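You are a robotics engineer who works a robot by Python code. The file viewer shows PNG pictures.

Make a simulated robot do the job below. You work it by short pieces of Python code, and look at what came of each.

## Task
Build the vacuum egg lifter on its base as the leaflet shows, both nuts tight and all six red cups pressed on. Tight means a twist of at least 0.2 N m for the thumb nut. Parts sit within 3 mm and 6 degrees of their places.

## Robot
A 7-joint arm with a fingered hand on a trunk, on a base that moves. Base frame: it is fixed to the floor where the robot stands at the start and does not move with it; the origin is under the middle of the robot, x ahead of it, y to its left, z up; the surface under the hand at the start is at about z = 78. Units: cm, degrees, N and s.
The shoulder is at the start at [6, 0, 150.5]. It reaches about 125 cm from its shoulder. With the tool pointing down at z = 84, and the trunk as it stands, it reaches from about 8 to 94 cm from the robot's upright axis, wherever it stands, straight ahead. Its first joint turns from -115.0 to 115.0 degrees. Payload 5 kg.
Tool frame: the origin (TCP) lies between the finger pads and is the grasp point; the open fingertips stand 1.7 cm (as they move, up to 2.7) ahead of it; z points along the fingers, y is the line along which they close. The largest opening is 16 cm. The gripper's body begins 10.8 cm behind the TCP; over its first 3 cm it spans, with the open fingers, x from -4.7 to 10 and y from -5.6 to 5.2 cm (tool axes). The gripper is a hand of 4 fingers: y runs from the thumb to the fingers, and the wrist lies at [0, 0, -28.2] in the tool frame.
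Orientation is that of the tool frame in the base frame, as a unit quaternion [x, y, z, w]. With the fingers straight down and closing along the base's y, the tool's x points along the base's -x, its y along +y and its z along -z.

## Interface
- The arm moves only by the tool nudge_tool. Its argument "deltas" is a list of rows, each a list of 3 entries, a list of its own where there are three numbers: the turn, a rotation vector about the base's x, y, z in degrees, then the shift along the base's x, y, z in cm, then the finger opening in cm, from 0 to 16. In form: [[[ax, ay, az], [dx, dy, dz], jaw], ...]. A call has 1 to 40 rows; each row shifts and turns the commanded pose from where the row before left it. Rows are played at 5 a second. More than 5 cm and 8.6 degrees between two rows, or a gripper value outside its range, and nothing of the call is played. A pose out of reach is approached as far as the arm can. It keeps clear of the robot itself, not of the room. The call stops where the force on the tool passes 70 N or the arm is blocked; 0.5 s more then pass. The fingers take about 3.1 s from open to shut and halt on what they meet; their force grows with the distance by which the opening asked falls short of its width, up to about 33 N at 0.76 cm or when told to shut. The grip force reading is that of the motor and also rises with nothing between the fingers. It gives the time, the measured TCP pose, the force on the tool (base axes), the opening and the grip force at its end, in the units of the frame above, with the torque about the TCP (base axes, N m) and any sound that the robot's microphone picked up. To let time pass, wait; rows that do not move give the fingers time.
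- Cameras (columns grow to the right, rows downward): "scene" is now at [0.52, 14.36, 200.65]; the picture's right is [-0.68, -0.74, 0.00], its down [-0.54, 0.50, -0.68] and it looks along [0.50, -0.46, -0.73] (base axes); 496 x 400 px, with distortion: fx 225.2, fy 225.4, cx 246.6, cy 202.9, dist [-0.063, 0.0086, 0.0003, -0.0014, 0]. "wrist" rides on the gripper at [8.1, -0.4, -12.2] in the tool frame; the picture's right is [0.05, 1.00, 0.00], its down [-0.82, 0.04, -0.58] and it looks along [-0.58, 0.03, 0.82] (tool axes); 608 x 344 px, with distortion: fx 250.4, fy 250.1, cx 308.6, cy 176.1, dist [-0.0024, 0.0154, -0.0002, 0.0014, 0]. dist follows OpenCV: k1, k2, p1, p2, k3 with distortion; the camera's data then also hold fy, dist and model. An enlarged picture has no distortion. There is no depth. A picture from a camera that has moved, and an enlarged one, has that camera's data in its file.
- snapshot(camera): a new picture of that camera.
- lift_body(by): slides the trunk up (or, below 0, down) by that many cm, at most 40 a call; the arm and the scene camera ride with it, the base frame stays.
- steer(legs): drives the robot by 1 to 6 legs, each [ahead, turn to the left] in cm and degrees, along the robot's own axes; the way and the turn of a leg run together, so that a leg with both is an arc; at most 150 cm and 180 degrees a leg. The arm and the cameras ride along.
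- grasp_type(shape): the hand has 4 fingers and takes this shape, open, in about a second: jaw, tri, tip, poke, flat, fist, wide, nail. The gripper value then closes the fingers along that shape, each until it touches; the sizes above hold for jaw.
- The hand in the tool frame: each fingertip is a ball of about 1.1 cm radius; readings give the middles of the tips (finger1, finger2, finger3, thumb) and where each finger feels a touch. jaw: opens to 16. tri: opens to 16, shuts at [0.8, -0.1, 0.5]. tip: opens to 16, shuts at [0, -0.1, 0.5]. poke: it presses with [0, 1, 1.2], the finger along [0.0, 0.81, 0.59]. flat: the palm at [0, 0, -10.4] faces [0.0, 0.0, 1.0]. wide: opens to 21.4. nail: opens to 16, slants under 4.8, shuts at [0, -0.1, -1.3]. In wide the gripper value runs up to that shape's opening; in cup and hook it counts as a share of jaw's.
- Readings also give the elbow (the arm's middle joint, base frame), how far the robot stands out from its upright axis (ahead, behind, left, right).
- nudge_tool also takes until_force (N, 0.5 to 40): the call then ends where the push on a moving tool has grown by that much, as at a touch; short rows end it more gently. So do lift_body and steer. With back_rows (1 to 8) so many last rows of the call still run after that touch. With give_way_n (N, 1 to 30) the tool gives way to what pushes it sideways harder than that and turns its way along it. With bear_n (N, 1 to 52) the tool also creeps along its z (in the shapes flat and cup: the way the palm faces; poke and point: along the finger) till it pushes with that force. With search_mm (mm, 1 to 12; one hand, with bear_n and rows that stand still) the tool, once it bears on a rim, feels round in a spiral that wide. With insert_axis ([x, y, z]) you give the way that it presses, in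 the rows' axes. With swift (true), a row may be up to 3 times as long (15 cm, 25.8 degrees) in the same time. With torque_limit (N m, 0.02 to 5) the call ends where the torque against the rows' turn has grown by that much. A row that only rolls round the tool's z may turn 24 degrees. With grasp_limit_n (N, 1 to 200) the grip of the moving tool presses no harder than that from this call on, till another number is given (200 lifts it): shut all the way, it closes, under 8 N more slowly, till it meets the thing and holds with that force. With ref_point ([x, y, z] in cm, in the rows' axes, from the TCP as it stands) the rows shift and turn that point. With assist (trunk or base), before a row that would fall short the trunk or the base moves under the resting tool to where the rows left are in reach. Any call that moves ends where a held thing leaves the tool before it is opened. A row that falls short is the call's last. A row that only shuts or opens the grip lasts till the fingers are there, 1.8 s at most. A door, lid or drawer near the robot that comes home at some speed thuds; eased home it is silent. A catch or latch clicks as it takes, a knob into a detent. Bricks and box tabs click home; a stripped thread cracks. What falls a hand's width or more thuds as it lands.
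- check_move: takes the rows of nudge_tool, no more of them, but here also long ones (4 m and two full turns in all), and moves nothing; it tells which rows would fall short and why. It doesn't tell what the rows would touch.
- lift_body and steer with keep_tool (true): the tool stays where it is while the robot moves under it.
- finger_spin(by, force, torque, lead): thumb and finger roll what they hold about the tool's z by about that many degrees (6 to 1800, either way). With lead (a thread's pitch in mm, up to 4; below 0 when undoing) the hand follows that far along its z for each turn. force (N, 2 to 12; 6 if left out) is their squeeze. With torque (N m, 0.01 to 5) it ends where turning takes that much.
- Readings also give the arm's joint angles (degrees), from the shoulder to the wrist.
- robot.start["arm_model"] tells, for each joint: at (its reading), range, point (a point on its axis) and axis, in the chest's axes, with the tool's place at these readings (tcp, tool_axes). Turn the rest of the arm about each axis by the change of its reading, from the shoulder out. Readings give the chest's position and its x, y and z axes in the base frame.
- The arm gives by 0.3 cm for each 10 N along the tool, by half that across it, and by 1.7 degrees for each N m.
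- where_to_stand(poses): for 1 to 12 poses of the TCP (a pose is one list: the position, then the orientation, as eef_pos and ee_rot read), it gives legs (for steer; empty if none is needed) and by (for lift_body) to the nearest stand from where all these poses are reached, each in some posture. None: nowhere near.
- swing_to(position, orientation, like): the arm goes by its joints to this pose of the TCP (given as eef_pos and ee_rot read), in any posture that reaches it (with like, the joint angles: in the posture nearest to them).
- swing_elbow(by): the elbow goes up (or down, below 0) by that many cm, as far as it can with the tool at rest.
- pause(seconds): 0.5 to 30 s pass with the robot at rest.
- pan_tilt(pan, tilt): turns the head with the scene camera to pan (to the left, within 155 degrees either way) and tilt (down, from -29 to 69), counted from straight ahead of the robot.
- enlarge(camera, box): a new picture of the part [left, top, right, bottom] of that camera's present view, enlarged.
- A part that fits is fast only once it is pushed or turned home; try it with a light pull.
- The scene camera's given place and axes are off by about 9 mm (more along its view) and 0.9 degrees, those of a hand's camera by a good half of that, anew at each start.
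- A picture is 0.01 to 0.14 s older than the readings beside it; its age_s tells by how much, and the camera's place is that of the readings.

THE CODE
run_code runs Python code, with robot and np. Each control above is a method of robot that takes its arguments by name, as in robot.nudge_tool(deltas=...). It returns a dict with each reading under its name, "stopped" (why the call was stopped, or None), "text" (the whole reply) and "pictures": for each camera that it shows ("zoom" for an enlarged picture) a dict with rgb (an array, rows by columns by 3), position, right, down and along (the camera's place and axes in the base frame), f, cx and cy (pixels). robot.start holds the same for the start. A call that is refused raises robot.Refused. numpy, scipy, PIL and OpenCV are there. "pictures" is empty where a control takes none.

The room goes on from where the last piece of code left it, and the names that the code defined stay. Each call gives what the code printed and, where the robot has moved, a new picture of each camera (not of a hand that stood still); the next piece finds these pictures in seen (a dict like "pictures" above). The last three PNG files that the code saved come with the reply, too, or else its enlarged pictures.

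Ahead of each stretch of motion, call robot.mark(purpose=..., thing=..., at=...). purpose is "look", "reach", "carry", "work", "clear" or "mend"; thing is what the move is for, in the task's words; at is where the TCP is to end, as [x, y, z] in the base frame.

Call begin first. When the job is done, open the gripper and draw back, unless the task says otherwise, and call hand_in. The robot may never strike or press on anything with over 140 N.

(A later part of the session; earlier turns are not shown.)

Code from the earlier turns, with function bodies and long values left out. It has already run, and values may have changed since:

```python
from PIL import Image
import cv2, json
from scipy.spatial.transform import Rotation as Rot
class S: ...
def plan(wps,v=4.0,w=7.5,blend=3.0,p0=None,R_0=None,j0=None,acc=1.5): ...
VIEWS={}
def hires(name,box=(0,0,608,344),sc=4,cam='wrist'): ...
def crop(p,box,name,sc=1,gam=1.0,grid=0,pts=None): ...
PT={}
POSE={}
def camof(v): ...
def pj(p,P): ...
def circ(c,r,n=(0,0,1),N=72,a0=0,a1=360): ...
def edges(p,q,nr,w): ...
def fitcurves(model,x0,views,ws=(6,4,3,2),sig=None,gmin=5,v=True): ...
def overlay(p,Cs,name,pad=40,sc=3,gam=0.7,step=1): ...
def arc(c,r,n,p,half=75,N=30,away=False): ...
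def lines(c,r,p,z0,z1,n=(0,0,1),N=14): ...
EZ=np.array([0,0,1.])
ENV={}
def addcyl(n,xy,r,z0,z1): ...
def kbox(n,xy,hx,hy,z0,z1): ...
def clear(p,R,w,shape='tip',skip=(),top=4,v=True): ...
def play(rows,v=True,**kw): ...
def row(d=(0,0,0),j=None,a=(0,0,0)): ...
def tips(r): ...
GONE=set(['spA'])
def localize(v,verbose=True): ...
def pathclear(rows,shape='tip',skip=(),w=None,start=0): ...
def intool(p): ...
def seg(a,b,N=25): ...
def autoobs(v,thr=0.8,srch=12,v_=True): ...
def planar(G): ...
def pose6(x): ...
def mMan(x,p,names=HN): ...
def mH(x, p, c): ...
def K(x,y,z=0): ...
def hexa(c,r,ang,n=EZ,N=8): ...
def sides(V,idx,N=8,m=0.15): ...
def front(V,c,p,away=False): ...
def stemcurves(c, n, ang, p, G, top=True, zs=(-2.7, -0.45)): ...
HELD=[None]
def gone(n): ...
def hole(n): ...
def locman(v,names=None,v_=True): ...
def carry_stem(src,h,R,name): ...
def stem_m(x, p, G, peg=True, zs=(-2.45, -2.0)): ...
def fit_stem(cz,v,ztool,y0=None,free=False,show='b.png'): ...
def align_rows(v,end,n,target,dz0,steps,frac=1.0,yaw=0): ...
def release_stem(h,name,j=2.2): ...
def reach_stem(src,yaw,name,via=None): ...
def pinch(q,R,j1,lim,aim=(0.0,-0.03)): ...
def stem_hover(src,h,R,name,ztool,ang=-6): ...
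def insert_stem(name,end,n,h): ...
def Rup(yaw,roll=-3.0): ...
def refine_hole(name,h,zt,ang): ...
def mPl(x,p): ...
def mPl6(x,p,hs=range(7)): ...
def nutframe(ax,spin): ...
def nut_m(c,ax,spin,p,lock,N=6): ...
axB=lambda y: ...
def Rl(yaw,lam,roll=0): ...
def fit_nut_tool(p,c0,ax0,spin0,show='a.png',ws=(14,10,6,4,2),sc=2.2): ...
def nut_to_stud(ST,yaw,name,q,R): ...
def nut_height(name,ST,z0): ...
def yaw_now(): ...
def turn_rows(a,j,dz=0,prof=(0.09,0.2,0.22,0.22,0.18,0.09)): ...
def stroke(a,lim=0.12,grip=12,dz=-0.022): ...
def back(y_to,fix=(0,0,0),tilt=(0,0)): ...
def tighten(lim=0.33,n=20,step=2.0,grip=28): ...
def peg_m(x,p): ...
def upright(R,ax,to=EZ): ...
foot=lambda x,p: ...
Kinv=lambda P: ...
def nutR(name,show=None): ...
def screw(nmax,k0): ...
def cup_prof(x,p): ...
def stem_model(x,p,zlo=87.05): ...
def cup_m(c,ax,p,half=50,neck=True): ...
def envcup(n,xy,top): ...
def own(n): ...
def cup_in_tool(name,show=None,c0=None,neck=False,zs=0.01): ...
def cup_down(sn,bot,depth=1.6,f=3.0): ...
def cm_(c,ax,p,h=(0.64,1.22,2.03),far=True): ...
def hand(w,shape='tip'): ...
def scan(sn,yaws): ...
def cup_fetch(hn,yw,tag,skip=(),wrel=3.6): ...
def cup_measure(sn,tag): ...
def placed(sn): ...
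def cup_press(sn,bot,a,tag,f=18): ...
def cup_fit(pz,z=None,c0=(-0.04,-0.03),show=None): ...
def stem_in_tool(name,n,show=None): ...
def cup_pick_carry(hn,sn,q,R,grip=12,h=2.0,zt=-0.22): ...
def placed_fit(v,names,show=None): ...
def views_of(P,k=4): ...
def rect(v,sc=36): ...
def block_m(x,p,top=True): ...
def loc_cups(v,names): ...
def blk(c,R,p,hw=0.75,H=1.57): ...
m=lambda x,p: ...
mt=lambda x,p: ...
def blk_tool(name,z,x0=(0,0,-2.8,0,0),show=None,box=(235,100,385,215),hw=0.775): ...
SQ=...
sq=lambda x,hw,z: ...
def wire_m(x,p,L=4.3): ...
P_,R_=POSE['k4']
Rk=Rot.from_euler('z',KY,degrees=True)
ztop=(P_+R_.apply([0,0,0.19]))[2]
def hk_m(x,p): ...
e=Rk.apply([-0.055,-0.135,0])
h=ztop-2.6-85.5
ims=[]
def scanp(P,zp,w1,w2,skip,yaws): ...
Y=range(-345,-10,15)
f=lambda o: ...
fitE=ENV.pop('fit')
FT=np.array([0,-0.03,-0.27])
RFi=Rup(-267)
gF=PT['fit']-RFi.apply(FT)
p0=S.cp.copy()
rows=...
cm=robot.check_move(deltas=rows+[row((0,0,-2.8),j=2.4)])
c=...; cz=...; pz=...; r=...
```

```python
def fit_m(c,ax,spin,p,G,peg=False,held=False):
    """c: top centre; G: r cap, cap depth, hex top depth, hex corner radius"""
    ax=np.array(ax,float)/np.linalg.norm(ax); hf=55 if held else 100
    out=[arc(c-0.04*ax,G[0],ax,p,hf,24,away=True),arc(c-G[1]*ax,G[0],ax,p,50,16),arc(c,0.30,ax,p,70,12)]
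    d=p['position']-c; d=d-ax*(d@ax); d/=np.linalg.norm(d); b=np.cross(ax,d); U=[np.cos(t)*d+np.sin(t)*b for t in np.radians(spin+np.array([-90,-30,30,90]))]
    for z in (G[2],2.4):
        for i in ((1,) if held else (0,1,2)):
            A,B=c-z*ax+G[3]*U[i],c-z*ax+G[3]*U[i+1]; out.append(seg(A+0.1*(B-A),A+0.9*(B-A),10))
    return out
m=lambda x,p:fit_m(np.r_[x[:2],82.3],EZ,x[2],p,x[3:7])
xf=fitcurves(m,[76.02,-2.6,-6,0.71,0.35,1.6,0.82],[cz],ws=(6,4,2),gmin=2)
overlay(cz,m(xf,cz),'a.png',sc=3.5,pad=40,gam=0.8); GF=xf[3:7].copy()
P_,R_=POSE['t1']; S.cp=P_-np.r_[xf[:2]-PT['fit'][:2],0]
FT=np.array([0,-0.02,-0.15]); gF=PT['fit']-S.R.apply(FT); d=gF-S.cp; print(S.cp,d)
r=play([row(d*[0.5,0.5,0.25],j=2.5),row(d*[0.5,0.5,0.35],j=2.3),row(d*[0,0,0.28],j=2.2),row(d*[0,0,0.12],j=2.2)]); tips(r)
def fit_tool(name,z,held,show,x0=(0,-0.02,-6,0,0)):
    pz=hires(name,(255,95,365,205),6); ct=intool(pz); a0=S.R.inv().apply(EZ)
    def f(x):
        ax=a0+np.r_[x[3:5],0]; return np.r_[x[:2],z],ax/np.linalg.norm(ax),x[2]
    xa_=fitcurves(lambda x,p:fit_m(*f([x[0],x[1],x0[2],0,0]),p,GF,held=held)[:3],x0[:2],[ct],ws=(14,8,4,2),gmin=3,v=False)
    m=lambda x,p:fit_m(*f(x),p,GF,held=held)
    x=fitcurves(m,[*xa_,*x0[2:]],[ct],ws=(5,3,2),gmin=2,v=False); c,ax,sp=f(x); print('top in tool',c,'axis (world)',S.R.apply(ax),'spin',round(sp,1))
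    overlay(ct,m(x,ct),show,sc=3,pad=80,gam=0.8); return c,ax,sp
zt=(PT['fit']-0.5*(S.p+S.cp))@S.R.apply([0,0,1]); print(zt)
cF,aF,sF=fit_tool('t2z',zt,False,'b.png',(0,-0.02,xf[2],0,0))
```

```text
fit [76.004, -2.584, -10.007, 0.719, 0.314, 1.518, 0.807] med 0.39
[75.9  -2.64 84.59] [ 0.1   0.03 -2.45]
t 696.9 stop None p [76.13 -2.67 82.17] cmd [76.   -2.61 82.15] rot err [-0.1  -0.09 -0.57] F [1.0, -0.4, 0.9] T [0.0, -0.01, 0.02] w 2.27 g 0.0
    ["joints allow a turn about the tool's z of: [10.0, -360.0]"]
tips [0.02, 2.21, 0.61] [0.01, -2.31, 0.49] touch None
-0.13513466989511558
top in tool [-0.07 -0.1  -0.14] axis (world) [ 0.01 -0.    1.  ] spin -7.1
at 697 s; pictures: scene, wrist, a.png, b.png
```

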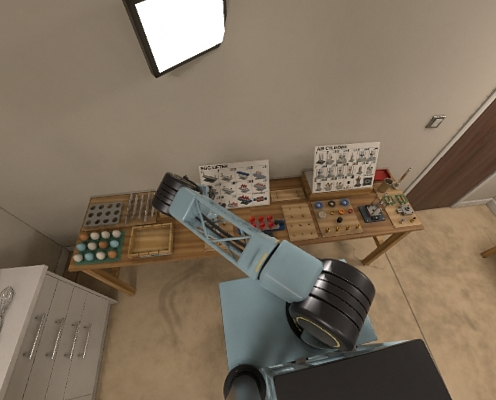

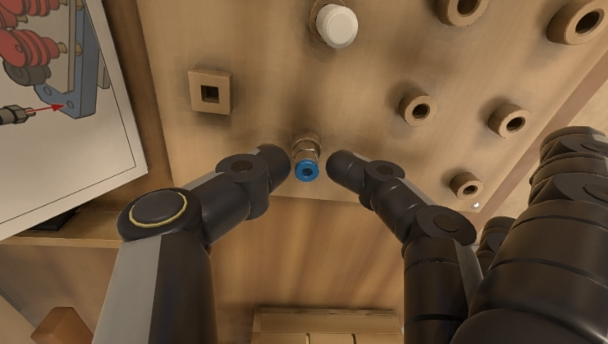

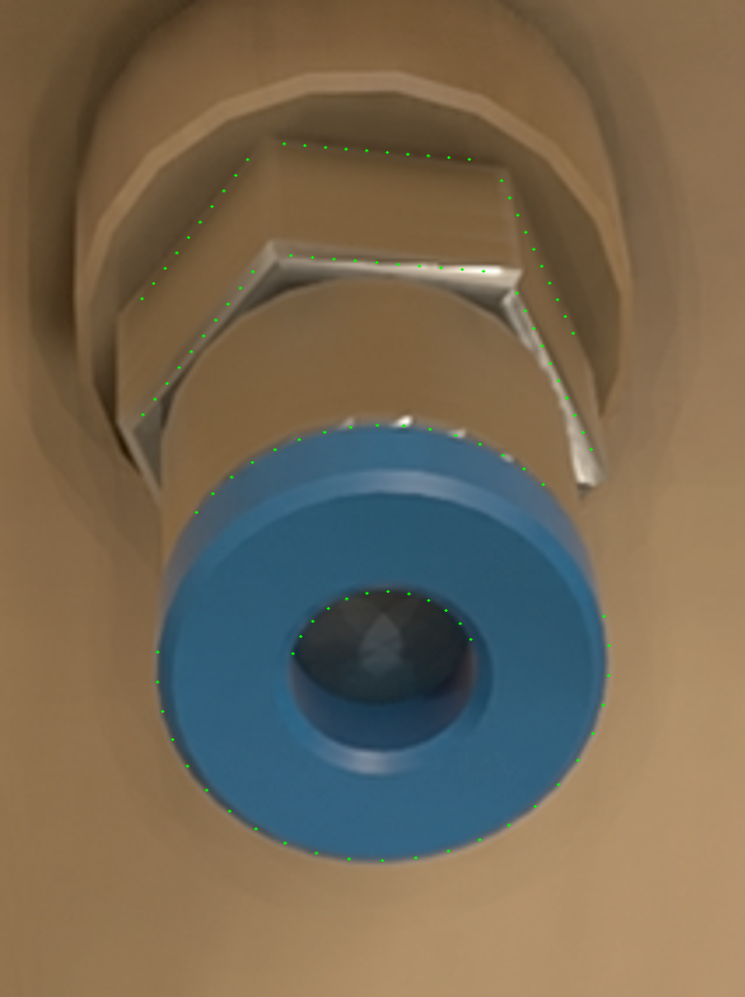

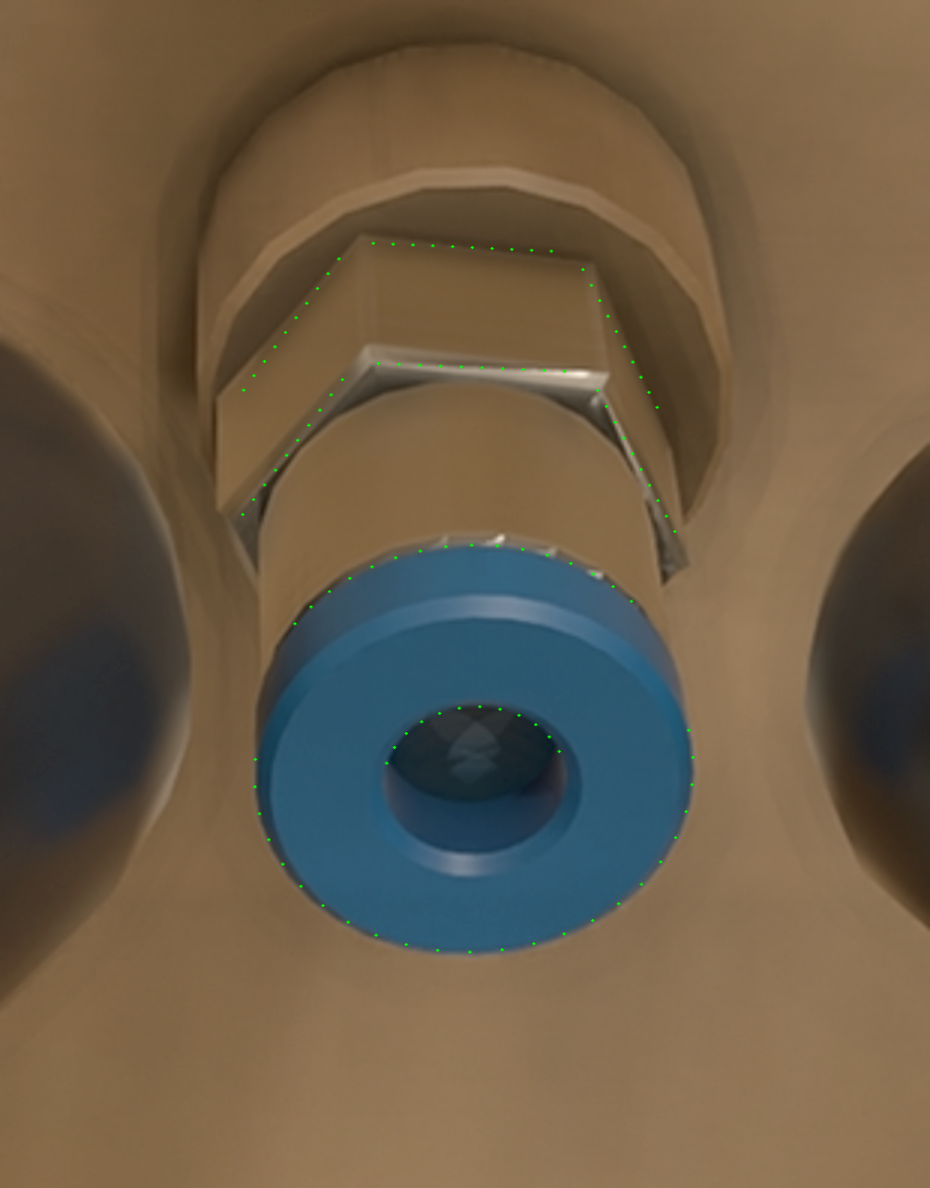

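```python
e=cF-np.array([0,-0.03,cF[2]])
r=play([row(S.R.apply(e),j=1.8),row(j=0)],grasp_limit_n=8); tips(r); t=r.get('touch')
if t and t[1] is not None and t[3] is not None:
    S.cp=PT['fit']-S.R.apply([0,-0.03,cF[2]]); GONE.add('fit'); ENV.pop('fit'); addcyl('fith',PT['fit'],1.0,78.8,79.9)
    HELD[0]=np.array([(0,0,1.4,0.85),(0,0,2.85,0.42)])
    N0=np.r_[hole('mN0')[:2],85.5]; tg=N0+[0,0,2.4+1.0+1.5]-RFi.apply([0,-0.03,cF[2]]); p0=S.cp.copy()
    rows=plan([(p0+[0,0,4.0],None,0),(np.r_[p0[:2]+[-1.5,-1.5],91.5],None,0),(tg+[0,0.5,2.2],RFi,0),(tg,None,0)],v=3.5,acc=0.6,blend=2.5,j0=0)
    c=pathclear(rows,'hold',w=1.3,skip=('fith',),start=1); clear(tg-[0,0,2.5],RFi,1.3,'hold',top=5,skip=('mani',)); cm=robot.check_move(deltas=rows+[row((0,0,-2.6),j=0)]); print(cm['text'][:200],len(rows))
    if c>0.4 and 'every row' in cm['text']:
        robot.mark(purpose='carry',thing='push-in fitting',at=(tg-[0,0,2.5]).tolist())
        r=play(rows); tips(r); print(r['joint angles'])
        p=hires('t3'); autoobs('t3'); locman('t3',['mN0','mF0']); c=localize('t3')
        cF,aF,sF=fit_tool('t3z',cF[2],True,'b.png',(0,-0.03,sF,0,0)); POSE['t3z']=POSE['t3']; cz=camof('t3z')
        xh=fitcurves(lambda x,p:[circ(np.r_[x,85.5],0.414,N=36)],N0[:2],[cz],ws=(10,6,3,2),gmin=3)
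        P_,R_=POSE['t3']; top=P_+R_.apply(cF); a=R_.apply(aF); tip=top-3.4*a
        crop(VIEWS['t3z'],(150,130,500,560),'a.png',2.8,0.6,grid=50,pts=pj(cz,np.vstack([circ(np.r_[xh,85.5],0.414,N=24),circ(tip+0.15*a,0.39,a,24)])))
        print('tip',tip,'hole',xh,'nominal',N0)
```

```text
t 698.8 stop None p [75.99 -2.45 82.02] cmd [76.07 -2.54 82.14] rot err [-0.1  -0.09 -0.57] F [0.6, -0.3, -1.0] T [-0.01, 0.03, 0.01] w 1.03 g 8.3
    ['touch: [-, [0.03, 0.74, 0.53], -, [0.1, -0.6, 0.47]]', "joints allow a turn about the tool's z of: [10.0, -360.0]"]
tips [-0.05, 1.51, 0.67] [-0.02, -1.61, 0.39] touch [None, [0.03, 0.74, 0.53], None, [0.1, -0.6, 0.47]]
path clearance [(0.98, 1, ('held', 'lboard')), (1.3, 13, ('th', 'nutL')), (1.5, 13, ('held', 'mani')), (1.62, 13, ('held', 'gplate')), (1.7, 13, ('held', 'nutL'))]
[(0.81, 'f2', 'gplate'), (1.02, 'th', 'gplate'), (1.14, 'held', 'gplate'), (1.16, 'nf', 'gplate'), (1.22, 'th', 'nutL')]
every row is in reach
fingertips at the last pose, as now bent (base frame): [[54.8, -22.1, 88.6], [64.2, -18.7, 87.1], [54.3, -16.1, 88.7], [67.3, -18.6, 87.2]] 14
t 702.2 stop None p [ 65.62 -18.63  90.29] cmd [ 65.64 -18.72  90.27] rot err [-0.1  -0.09 -0.57] F [0.2, 0.3, -0.3] T [0.0, 0.01, -0.02] w 0.9 g 8.2
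    ['touch: [-, [-0.03, 0.69, 0.52], -, [0.17, -0.71, 0.43]]', "joints allow a turn about the tool's z of: [50.0, -360.0]"]
tips [-0.05, 1.51, 0.67] [-0.02, -1.72, 0.44] touch [None, [-0.03, 0.69, 0.52], None, [0.17, -0.71, 0.43]]
[-31.9, 75.1, -22.0, 104.0, 78.1, 22.8, 125.1]
t3 matched ['L18', 'L28', 'L34', 'hN0', 'hF0']
holes ['mN0', 'mF0']
t3 pose [ 65.67 -18.64  90.41] d [ 0.04  0.06  0.12 -0.04 -0.03 -0.06] n 5 rms 0.54 []
top in tool [ 0.01  0.08 -0.14] axis (world) [-0.01 -0.02  1.  ] spin -8.6
fit [65.681, -18.739] med 0.77
tip [ 65.65 -18.6   87.15] hole [ 65.68 -18.74] nominal [ 65.68 -18.72  85.5 ]
at 702 s; pictures: scene, wrist, b.png, a.png
```

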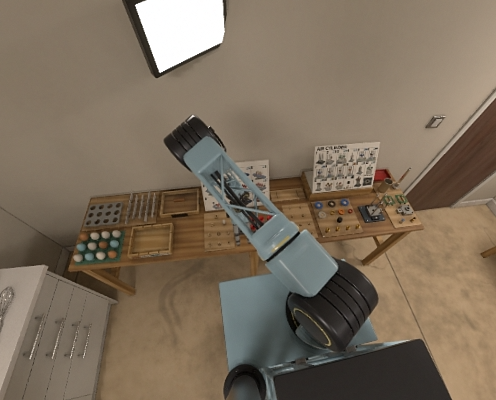

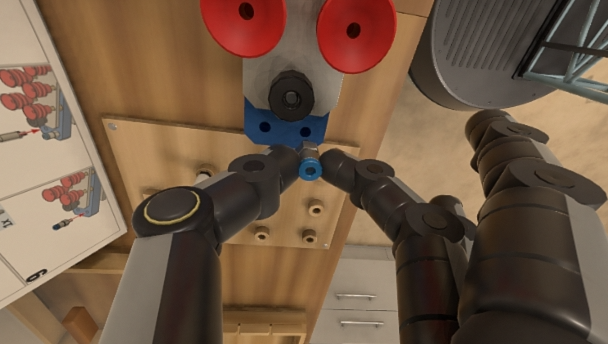

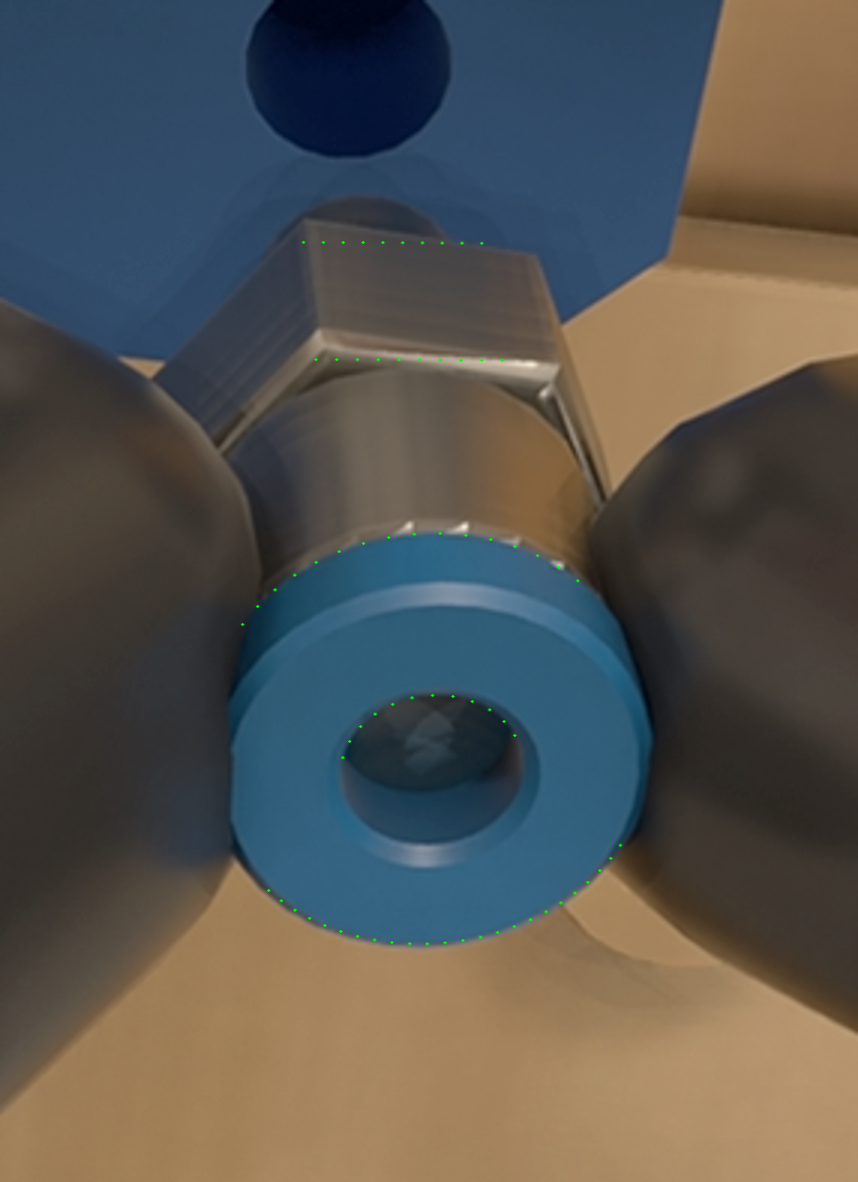

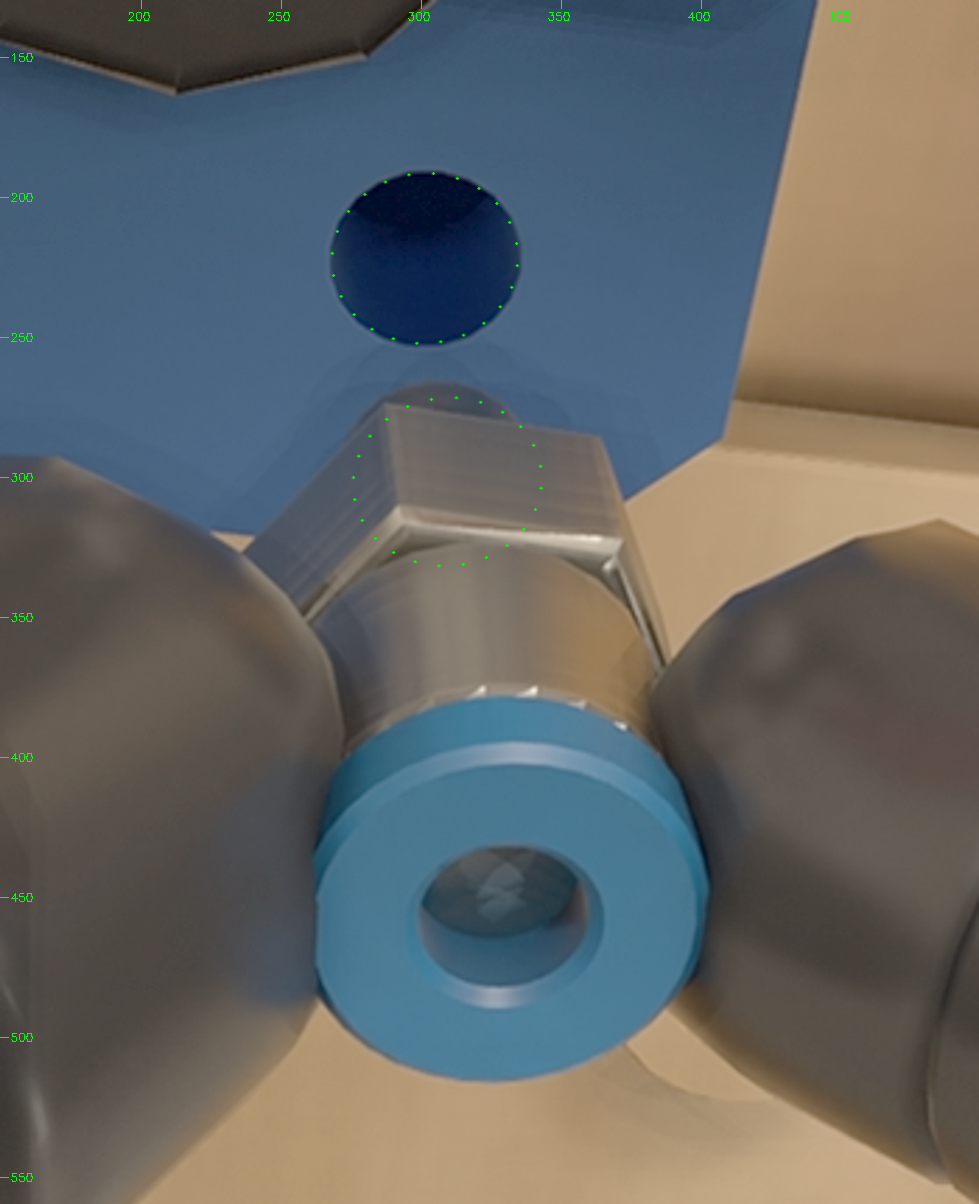

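```python
def fit_m2(x,p):
    ax=np.r_[x[3:5],1.]; ax/=np.linalg.norm(ax); c=np.r_[x[:2],top[2]]
    out=fit_m(c,ax,x[2],p,GF,held=False); o=[arc(c-0.04*ax,GF[0],ax,p,55,24,away=True)]+out[1:3]+[out[4],out[7],out[3][4:],out[6][4:],out[5][:6],out[8][:6]]
    return o+[arc(c-x[5]*ax,0.39,ax,p,45,14)]
best=None
for sp in (-20,-15,-10):
    x=fitcurves(fit_m2,[top[0],top[1],sp,-0.02,0,3.35],[cz],ws=(5,3,2),gmin=2)
    e_=np.concatenate([(lambda q:edges(cz,q,(lambda tg:np.stack([tg[:,1],-tg[:,0]],1)/np.linalg.norm(tg,axis=1)[:,None])(np.gradient(q,axis=0)),1)[1])(pj(cz,C)) for C in fit_m2(x,cz)]); s_=np.minimum(e_,10).mean()
    if best is None or s_>best[0]: best=(s_,x)
x=best[1]; overlay(cz,fit_m2(x,cz),'a.png',sc=3.5,pad=40,gam=0.6)
a=np.r_[x[3:5],1.]; a/=np.linalg.norm(a); tip=np.r_[x[:2],top[2]]-3.4*a; print(x,'tip',tip,'hole',xh)
```

```text
fit [65.6, -18.652, -18.507, -0.014, -0.002, 3.294] med 0.63
fit [65.602, -18.655, -18.06, -0.032, 0.001, 3.267] med 0.46
fit [65.602, -18.652, -9.147, -0.028, -0.015, 3.368] med 0.53
[ 65.6  -18.66 -18.06  -0.03   0.     3.27] tip [ 65.71 -18.66  87.15] hole [ 65.68 -18.74]
at 702 s; pictures: a.png
```

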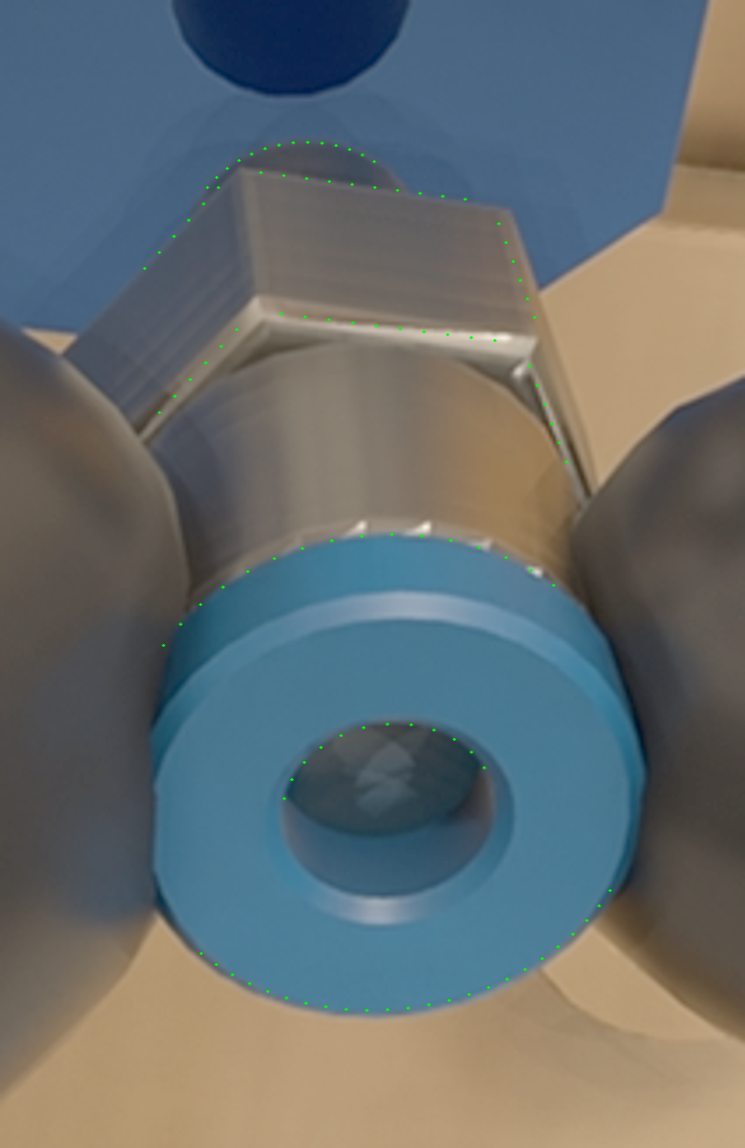

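```python
def seat(P_,R_,tip,a,holexy,spin,depth=1.0,f=2.5):
    tt=R_.inv().apply(tip-P_); Rn=Rot.from_euler('z',spin,degrees=True)*upright(R_,R_.inv().apply(a)); dR=Rn*R_.inv()
    p1=np.r_[holexy,85.5+0.25]-Rn.apply(tt); d=p1-P_; rv=dR.as_rotvec(degrees=True); S.cp=P_.copy()
    rows=[row(d*[0.5,0.5,0.3],j=0,a=rv*0.5),row(d*[0.5,0.5,0.35],j=0,a=rv*0.5),row(d*[0,0,0.35],j=0)]+[row((0,0,-0.12),j=0)]*4+[row((0,0,-0.2),j=0)]*3+[row((0,0,-0.12),j=0)]*4
    print('seated TCP z about',round(p1[2]-0.25-depth,2)); clear(p1-[0,0,0.25+depth],Rn,1.2,'hold',top=4,skip=('mani',))
    r=play(rows,until_force=f); tips(r); return r
r=seat(P_,R_,tip,a,xh+[0,0.01],7.5)
p=hires('t4'); autoobs('t4',v_=False); c=localize('t4')
pz=hires('t4z',(255,95,365,205),6); POSE['t4z']=POSE['t4']; crop(pz,(100,150,560,600),'a.png',2.2,0.6,grid=50)
```

```text
seated TCP z about 87.76
[(0.61, 'f2', 'gplate'), (0.84, 'nf', 'gplate'), (1.13, 'held', 'gplate'), (1.23, 'th', 'gplate')]
t 705.8 stop stopped in row 14: the force on the tool changed by as much as was asked; the commanded pose now lies on the row's line, as far along as the tool got p [ 65.68 -18.65  87.61] cmd [ 65.68 -18.65  87.61] rot err [-0.05 -0.12 -0.92] F [-1.7, -1.4, 0.4] T [-0.03, 0.03, 0.02] w 0.82 g 8.1
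    ['touch: [-, [0.06, 0.66, 0.59], -, [-0.05, -0.71, 0.25]]', "joints allow a turn about the tool's z of: [50.0, -360.0]", 'heard: snap', "stopped in row 14: the force on the tool changed by as much as was asked; the commanded pose now lies on the row's line, as far along as the tool got"]
tips [0.06, 1.25, 0.52] [0.04, -1.45, 0.35] touch [None, [0.06, 0.66, 0.59], None, [-0.05, -0.71, 0.25]]
no points
at 706 s; pictures: scene, wrist, a.png
```

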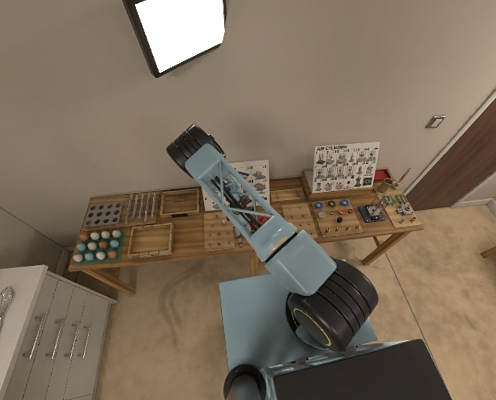

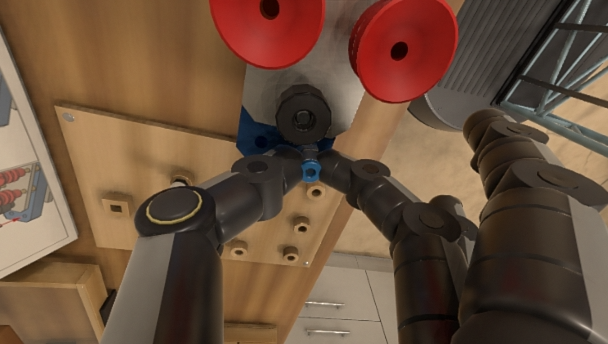

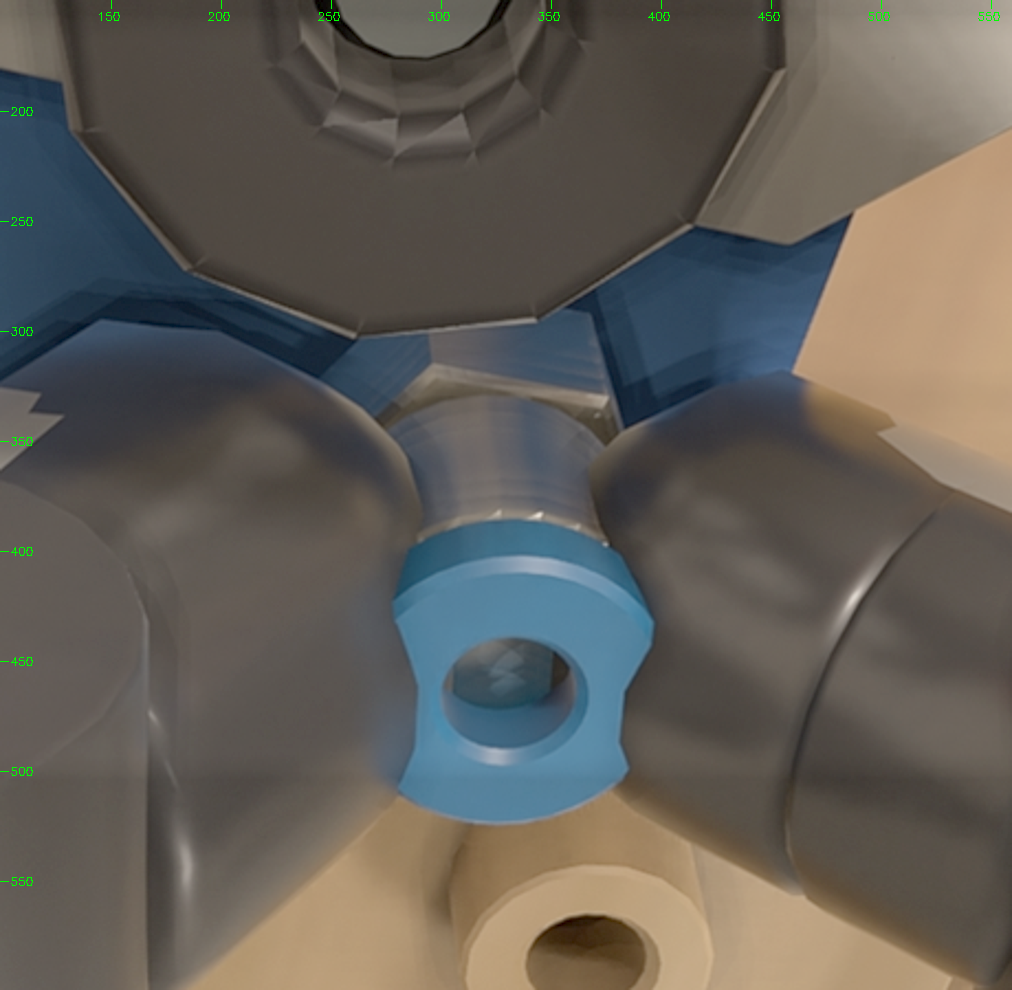

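```python
HELD[0]=None; addcyl('fitP',N0,0.72,85.5,87.9); addcyl('fitPh',N0,0.83,85.5,86.4)
S.cp=0.5*(S.p+np.r_[N0[:2],87.9]-S.R.apply([0,0.05,-0.14])); p0=S.cp.copy()
ST_=np.array([0,-0.02,-0.05]); RS=Rup(-139); gS=PT['sil']-RS.apply(ST_)
rows=[row((0,0,0.1),j=2.4)]+plan([(p0+[0,0,6.5],None,2.4),(np.r_[0.35*p0[:2]+0.65*gS[:2],94.0],Rup(-175),2.6),(gS+[0,0,6.0],RS,2.7),(gS+[0,0,2.6],None,2.7)],v=3.6,acc=0.6,blend=2.5,j0=2.4,p0=p0+[0,0,0.1])
c=pathclear(rows,'tip',skip=('mani',),start=1); cm=robot.check_move(deltas=rows); print(cm['text'][:100],len(rows))
def sil_m(c,ax,p,G,held=False,peg=None):
    ax=np.array(ax,float)/np.linalg.norm(ax)
    out=[circ(c,G[1],ax,28),arc(c-G[2]*ax,G[0],ax,p,50 if held else 85,20,away=True),arc(c-G[3]*ax,G[0],ax,p,55,18)]+lines(c,G[0],p,-G[3]+0.1,-2.0 if held else -0.4,ax)
    if peg: out.append(arc(c-peg*ax,0.39,ax,p,45,14))
    return out
if c>0.2 and 'every row' in cm['text']:
    robot.mark(purpose='clear',thing='push-in fitting',at=(p0+[0,0,6.5]).tolist()); r=play(rows[:1]); tips(r)
    pz=hires('t5z',(255,95,365,205),6); crop(pz,(100,150,560,600),'a.png',1.8,0.6)
    robot.mark(purpose='reach',thing='silencer',at=gS.tolist())
    r=play(rows[1:]); tips(r); print(r['joint angles'])
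    p=hires('u1'); autoobs('u1'); c=localize('u1')
    pz=hires('u1z',(255,95,365,205),6); POSE['u1z']=POSE['u1']; cz=camof('u1z')
    m=lambda x,p:sil_m(np.r_[x[:2],83.4],EZ,p,x[2:6])
    xs=fitcurves(m,[*PT['sil'][:2],0.7,0.48,0.22,2.9],[cz],ws=(12,8,4,2),gmin=2)
    overlay(cz,m(xs,cz),'b.png',sc=3,pad=70,gam=1.2)
```

```text
path clearance [(0.46, 1, ('th', 'fitP')), (0.55, 1, ('f2', 'fitP')), (0.64, 1, ('th', 'fitPh')), (0.76, 1, ('f2', 'gplate')), (0.85, 1, ('f2', 'fitPh'))]
every row is in reach
fingertips at the last pose, as now bent (base frame): [[84.1, -15.4, 85.8], [ 26
t 706.4 stop None p [ 65.82 -18.71  87.52] cmd [ 65.7  -18.68  87.78] rot err [-0.05 -0.12 -0.92] F [-0.6, 0.3, -0.3] T [0.01, 0.0, 0.02] w 1.11 g 0.0
    ['touch: [-, [0.08, 0.78, 0.4], -, -]', "joints allow a turn about the tool's z of: [50.0, -360.0]"]
tips [-0.02, 1.54, 0.51] [-0.05, -1.53, 0.3] touch [None, [0.08, 0.78, 0.4], None, None]
t 712.2 stop None p [ 75.82 -10.21  85.68] cmd [ 75.67 -10.12  85.96] rot err [ 0.13  0.17 -0.87] F [0.5, -0.3, -0.3] T [-0.02, 0.0, 0.0] w 2.64 g 0.0
    ["joints allow a turn about the tool's z of: [150.0, -290.0]"]
tips [-0.06, 2.38, 0.59] [0.08, -2.63, 0.35] touch None
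[-27.0, 80.2, -10.8, 84.4, 28.7, 16.8, 47.2]
u1 matched ['L18', 'L21', 'L24', 'L28', 'L34', 'L37', 'hF0']
u1 pose [ 75.87 -10.18  85.66] d [-0.01  0.1  -0.04 -0.04 -0.09 -0.01] n 7 rms 0.71 []
fit [75.604, -10.108, 0.704, 0.5, 0.208, 3.069] med 0.14
at 712 s; pictures: scene, wrist, a.png, b.png
```

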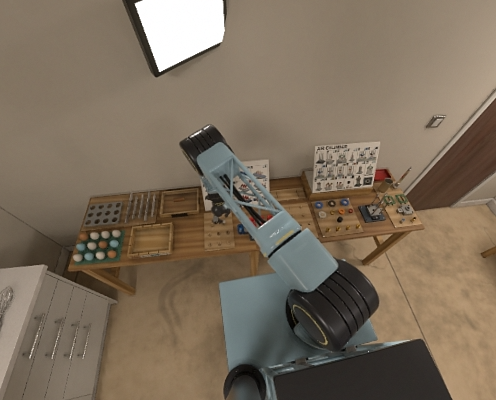

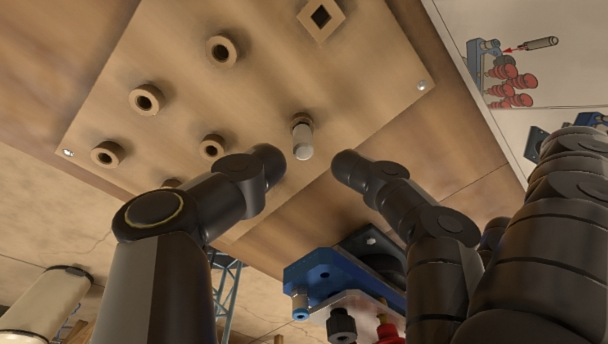

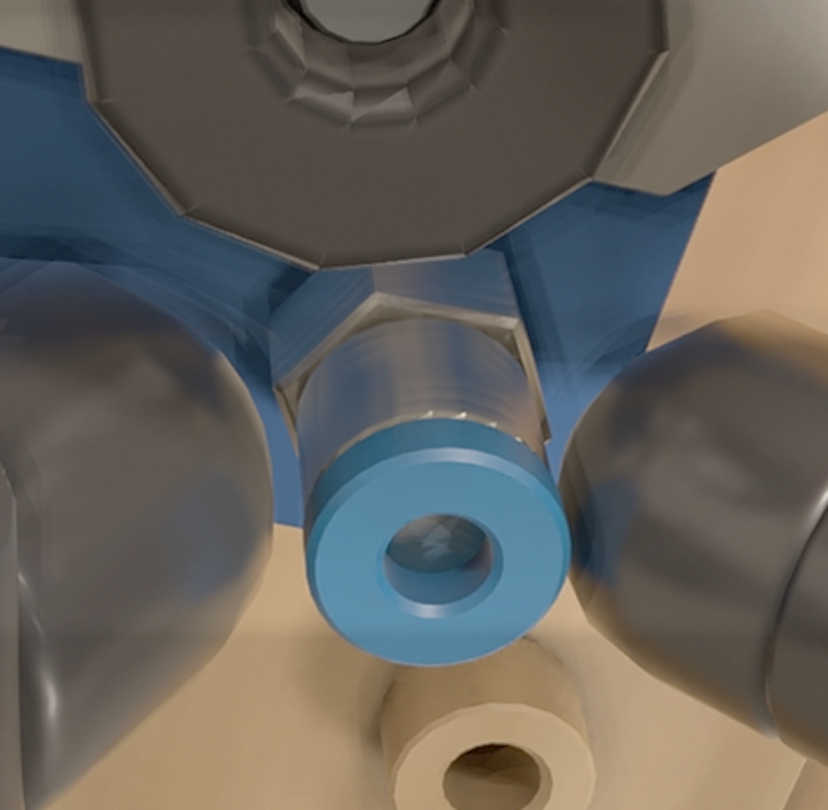

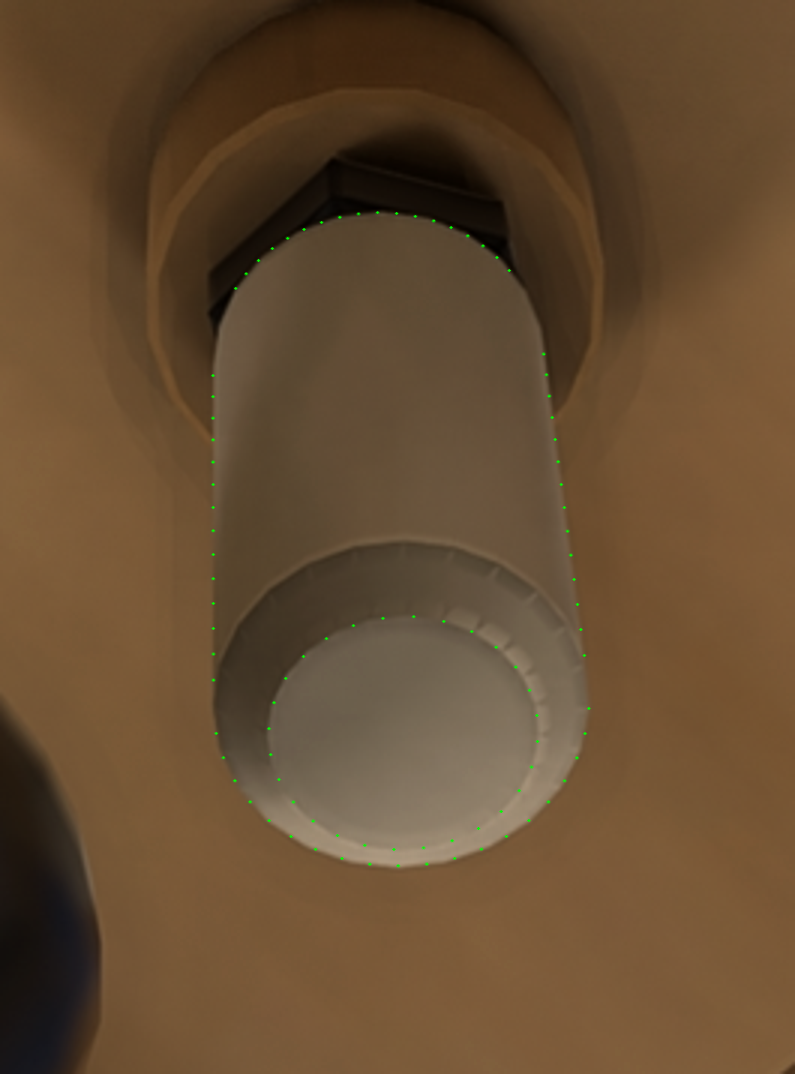

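```python
pz=hires('u1y',(260,245,370,344),6); POSE['u1y']=POSE['u1']; cy_=camof('u1y')
mm=lambda x,p:[circ(np.r_[x[:2],87.9-0.03],0.71,EZ,40),circ(np.r_[x[:2],87.9],0.3,EZ,16)]
overlay(cy_,mm(N0,cy_)+[circ(N0,0.8,EZ,24),circ(np.r_[hole('mF0')[:2],85.5],0.414,EZ,24)],'a.png',sc=2.5,pad=50,gam=0.7)
GSL=xs[2:6].copy(); P_,R_=POSE['u1']; SL=np.r_[xs[:2],83.4]; S.cp=P_.copy()
gS=SL-S.R.apply(ST_); d=gS-S.cp; print(d)
r=play([row(d*[0.6,0.6,0.2],j=2.6),row(d*[0.4,0.4,0.35],j=2.4),row(d*[0,0,0.3],j=2.2),row(d*[0,0,0.15],j=2.2)]); tips(r)
def sil_tool(name,z,held,show,x0=(0,-0.02,0,0),peg=None):
    pz=hires(name,(255,95,365,205),6); ct=intool(pz); a0=S.R.inv().apply(EZ)
    def f(x):
        ax=a0+np.r_[x[2:4],0]; return np.r_[x[:2],z],ax/np.linalg.norm(ax)
    m=lambda x,p:sil_m(*f(x),p,GSL,held)
    x=fitcurves(m,x0,[ct],ws=(14,8,4,2),gmin=2,v=False); c,ax=f(x); print('top in tool',c,'axis (world)',S.R.apply(ax))
    overlay(ct,sil_m(c,ax,ct,GSL,held,peg),show,sc=3,pad=80,gam=1.0); return c,ax
zt=(SL-(0.4*S.p+0.6*S.cp))@S.R.apply([0,0,1]); cS,aS=sil_tool('u2z',zt,False,'b.png')
```

```text
[-0.25  0.05 -2.31]
t 713.5 stop None p [ 75.59 -10.11  83.42] cmd [ 75.62 -10.13  83.35] rot err [ 0.17  0.06 -0.87] F [0.0, -0.9, 0.3] T [0.03, 0.03, 0.02] w 2.31 g 0.0
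    ["joints allow a turn about the tool's z of: [150.0, -290.0]"]
tips [0.0, 2.17, 0.59] [0.01, -2.41, 0.33] touch None
top in tool [-0.04 -0.01 -0.02] axis (world) [-0.01 -0.    1.  ]
at 713 s; pictures: scene, wrist, a.png, b.png
```

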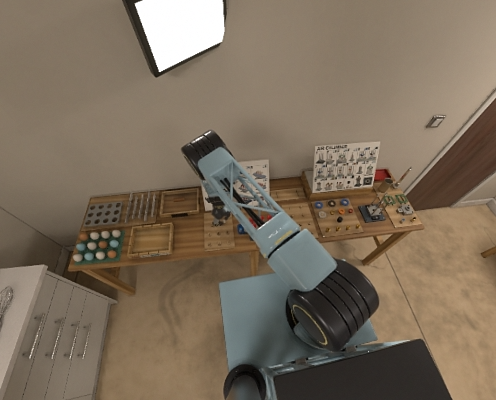

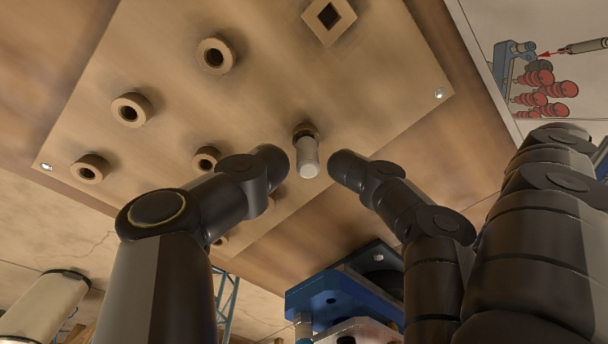

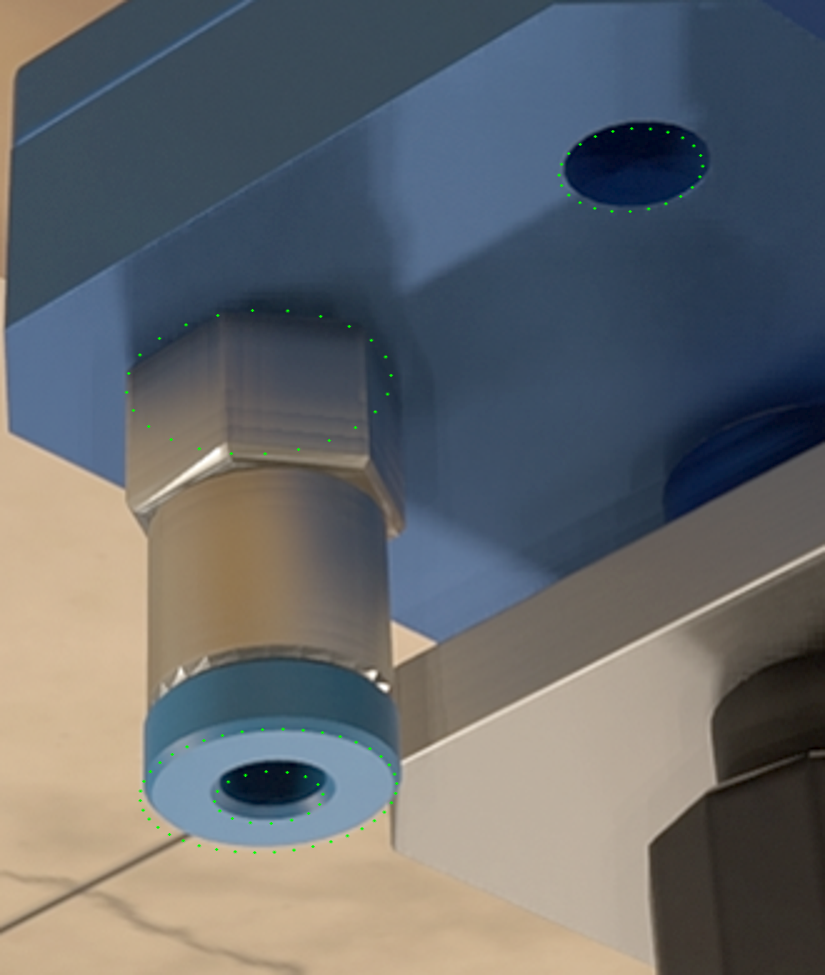

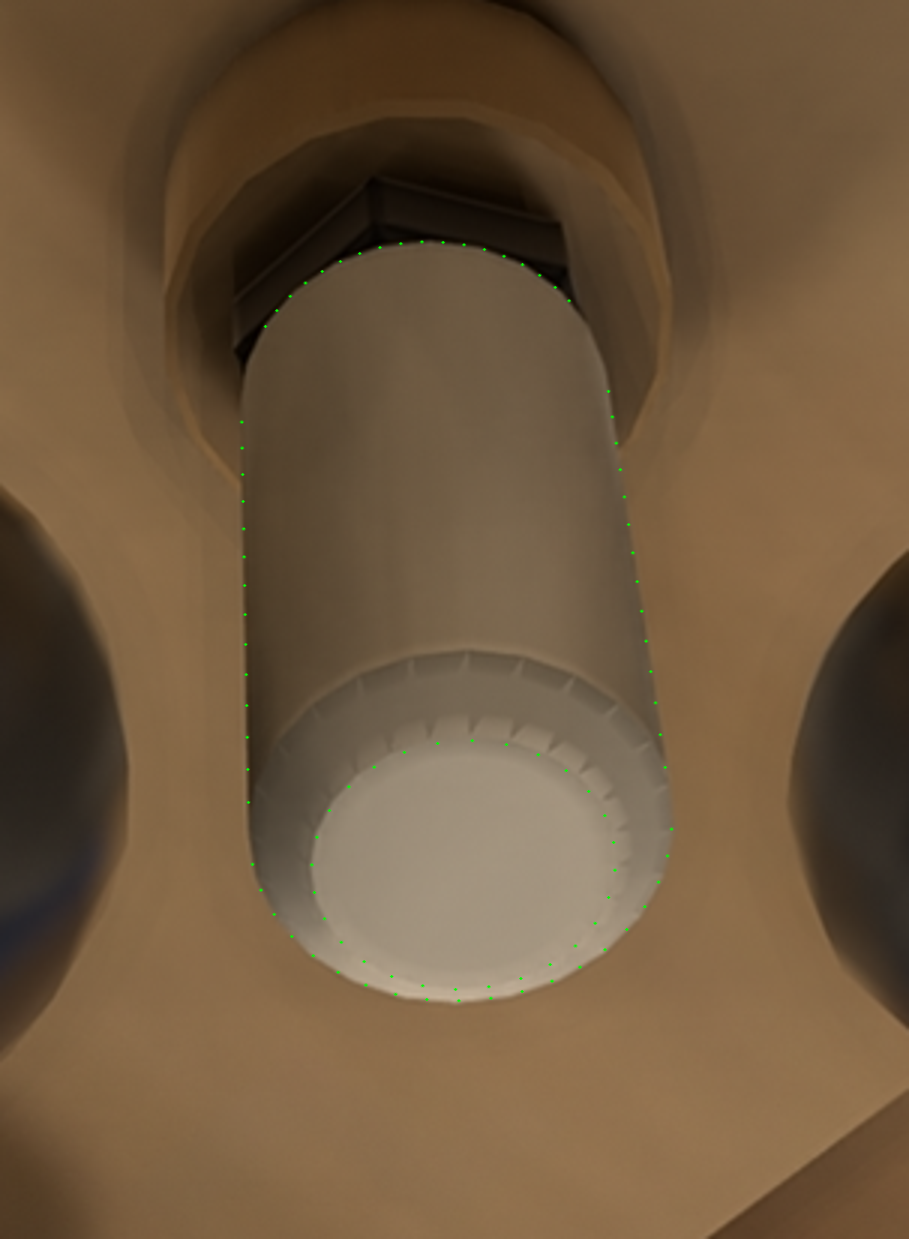

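```python
e=cS-np.array([0,-0.02,-0.10])
r=play([row(S.R.apply(e),j=1.8),row(j=0)],grasp_limit_n=8); tips(r); t=r.get('touch')
if t and t[1] is not None and t[3] is not None:
    S.cp=SL-S.R.apply([0,-0.02,-0.10]); GONE.add('sil'); GONE.add('hN0'); ENV.pop('sil'); addcyl('silh',SL,1.0,78.8,79.9)
    HELD[0]=np.array([(0,0,1.5,0.72),(0,0,2.7,0.75),(0,0,4.0,0.42)])
    F0=np.r_[hole('mF0')[:2],85.5]; tg=F0+[0,0,3.5+1.0+1.5]-RS.apply([0,-0.02,-0.10]); p0=S.cp.copy()
    rows=plan([(p0+[0,0,4.0],None,0),(np.r_[p0[:2]+[-1.0,-1.0],92.5],None,0),(tg+[0.5,0.5,1.8],RS,0),(tg,None,0)],v=3.5,acc=0.6,blend=2.5,j0=0)
    c=pathclear(rows,'hold',w=1.2,skip=('silh',),start=1); cm=robot.check_move(deltas=rows+[row((0,0,-2.6),j=0)]); print(cm['text'][:200],len(rows))
    if c>0.4 and 'every row' in cm['text']:
        robot.mark(purpose='carry',thing='silencer',at=(tg-[0,0,2.5]).tolist())
        r=play(rows); tips(r); print(r['joint angles'])
        p=hires('u3'); autoobs('u3'); locman('u3',['mF0']); c=localize('u3')
        cS,aS=sil_tool('u3z',-0.10,True,'b.png',peg=4.35); POSE['u3z']=POSE['u3']; cz=camof('u3z')
        xh=fitcurves(lambda x,p:[circ(np.r_[x,85.5],0.42,N=36)],F0[:2],[cz],ws=(10,6,3,2),gmin=3)
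        P_,R_=POSE['u3']; top=P_+R_.apply(cS); a=R_.apply(aS); tip=top-4.5*a
        crop(VIEWS['u3z'],(150,100,500,540),'a.png',2.8,0.6,grid=50,pts=pj(cz,np.vstack([circ(np.r_[xh,85.5],0.414,N=24),circ(tip+0.15*a,0.39,a,24)])))
        print('tip',tip,'hole',xh,'nominal',F0, r['fingertips'])
```

```text
t 715.2 stop None p [ 75.56 -10.07  83.37] cmd [ 75.6  -10.16  83.27] rot err [ 0.17  0.06 -0.87] F [0.2, 0.1, 0.1] T [-0.02, 0.0, 0.01] w 0.86 g 8.5
    ['touch: [-, [0.1, 0.57, 0.64], -, [0.13, -0.9, 0.54]]', "joints allow a turn about the tool's z of: [150.0, -290.0]"]
tips [-0.03, 1.43, 0.55] [0.05, -1.87, 0.42] touch [None, [0.1, 0.57, 0.64], None, [0.13, -0.9, 0.54]]
path clearance [(0.91, 1, ('held', 'lboard')), (1.34, 11, ('f3h', 'C_mF1')), (1.47, 11, ('f3h', 'C_mF1b')), (1.48, 11, ('held', 'gplate')), (1.49, 11, ('held', 'mani'))]
every row is in reach
fingertips at the last pose, as now bent (base frame): [[78.2, -25.6, 90.0], [69.5, -20.0, 88.3], [73.2, -29.0, 89.4], [67.4, -17.6, 88.3]] 12
t 718.2 stop None p [ 68.55 -19.01  91.43] cmd [ 68.69 -18.9   91.4 ] rot err [ 0.17  0.06 -0.87] F [0.4, 0.9, 0.2] T [0.02, 0.04, 0.01] w 0.86 g 7.9
    ['touch: [-, [0.06, 0.64, 0.56], -, [0.11, -0.79, 0.59]]', "joints allow a turn about the tool's z of: [180.0, -300.0]"]
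tips [-0.03, 1.43, 0.55] [0.05, -1.87, 0.42] touch [None, [0.06, 0.64, 0.56], None, [0.11, -0.79, 0.59]]
[-17.5, 70.3, -5.1, 104.0, 26.3, 5.1, 39.2]
u3 matched ['boltFR', 'L17', 'L19', 'L31']
holes []
u3 pose [ 68.67 -18.96  91.4 ] d [-0.01  0.05 -0.   -0.01  0.04  0.07] n 4 rms 0.42 []
top in tool [ 0.01 -0.04 -0.1 ] axis (world) [-0.01  0.01  1.  ]
fit [68.729, -18.944] med 0.21
tip [ 68.69 -18.96  87.  ] hole [ 68.73 -18.94] nominal [ 68.68 -18.88  85.5 ] [[2.98, 9.5, 0.54], [-0.03, 1.43, 0.55], [-2.98, 10.77, -0.14], [0.05, -1.87, 0.42]]
at 718 s; pictures: scene, wrist, b.png, a.png
```

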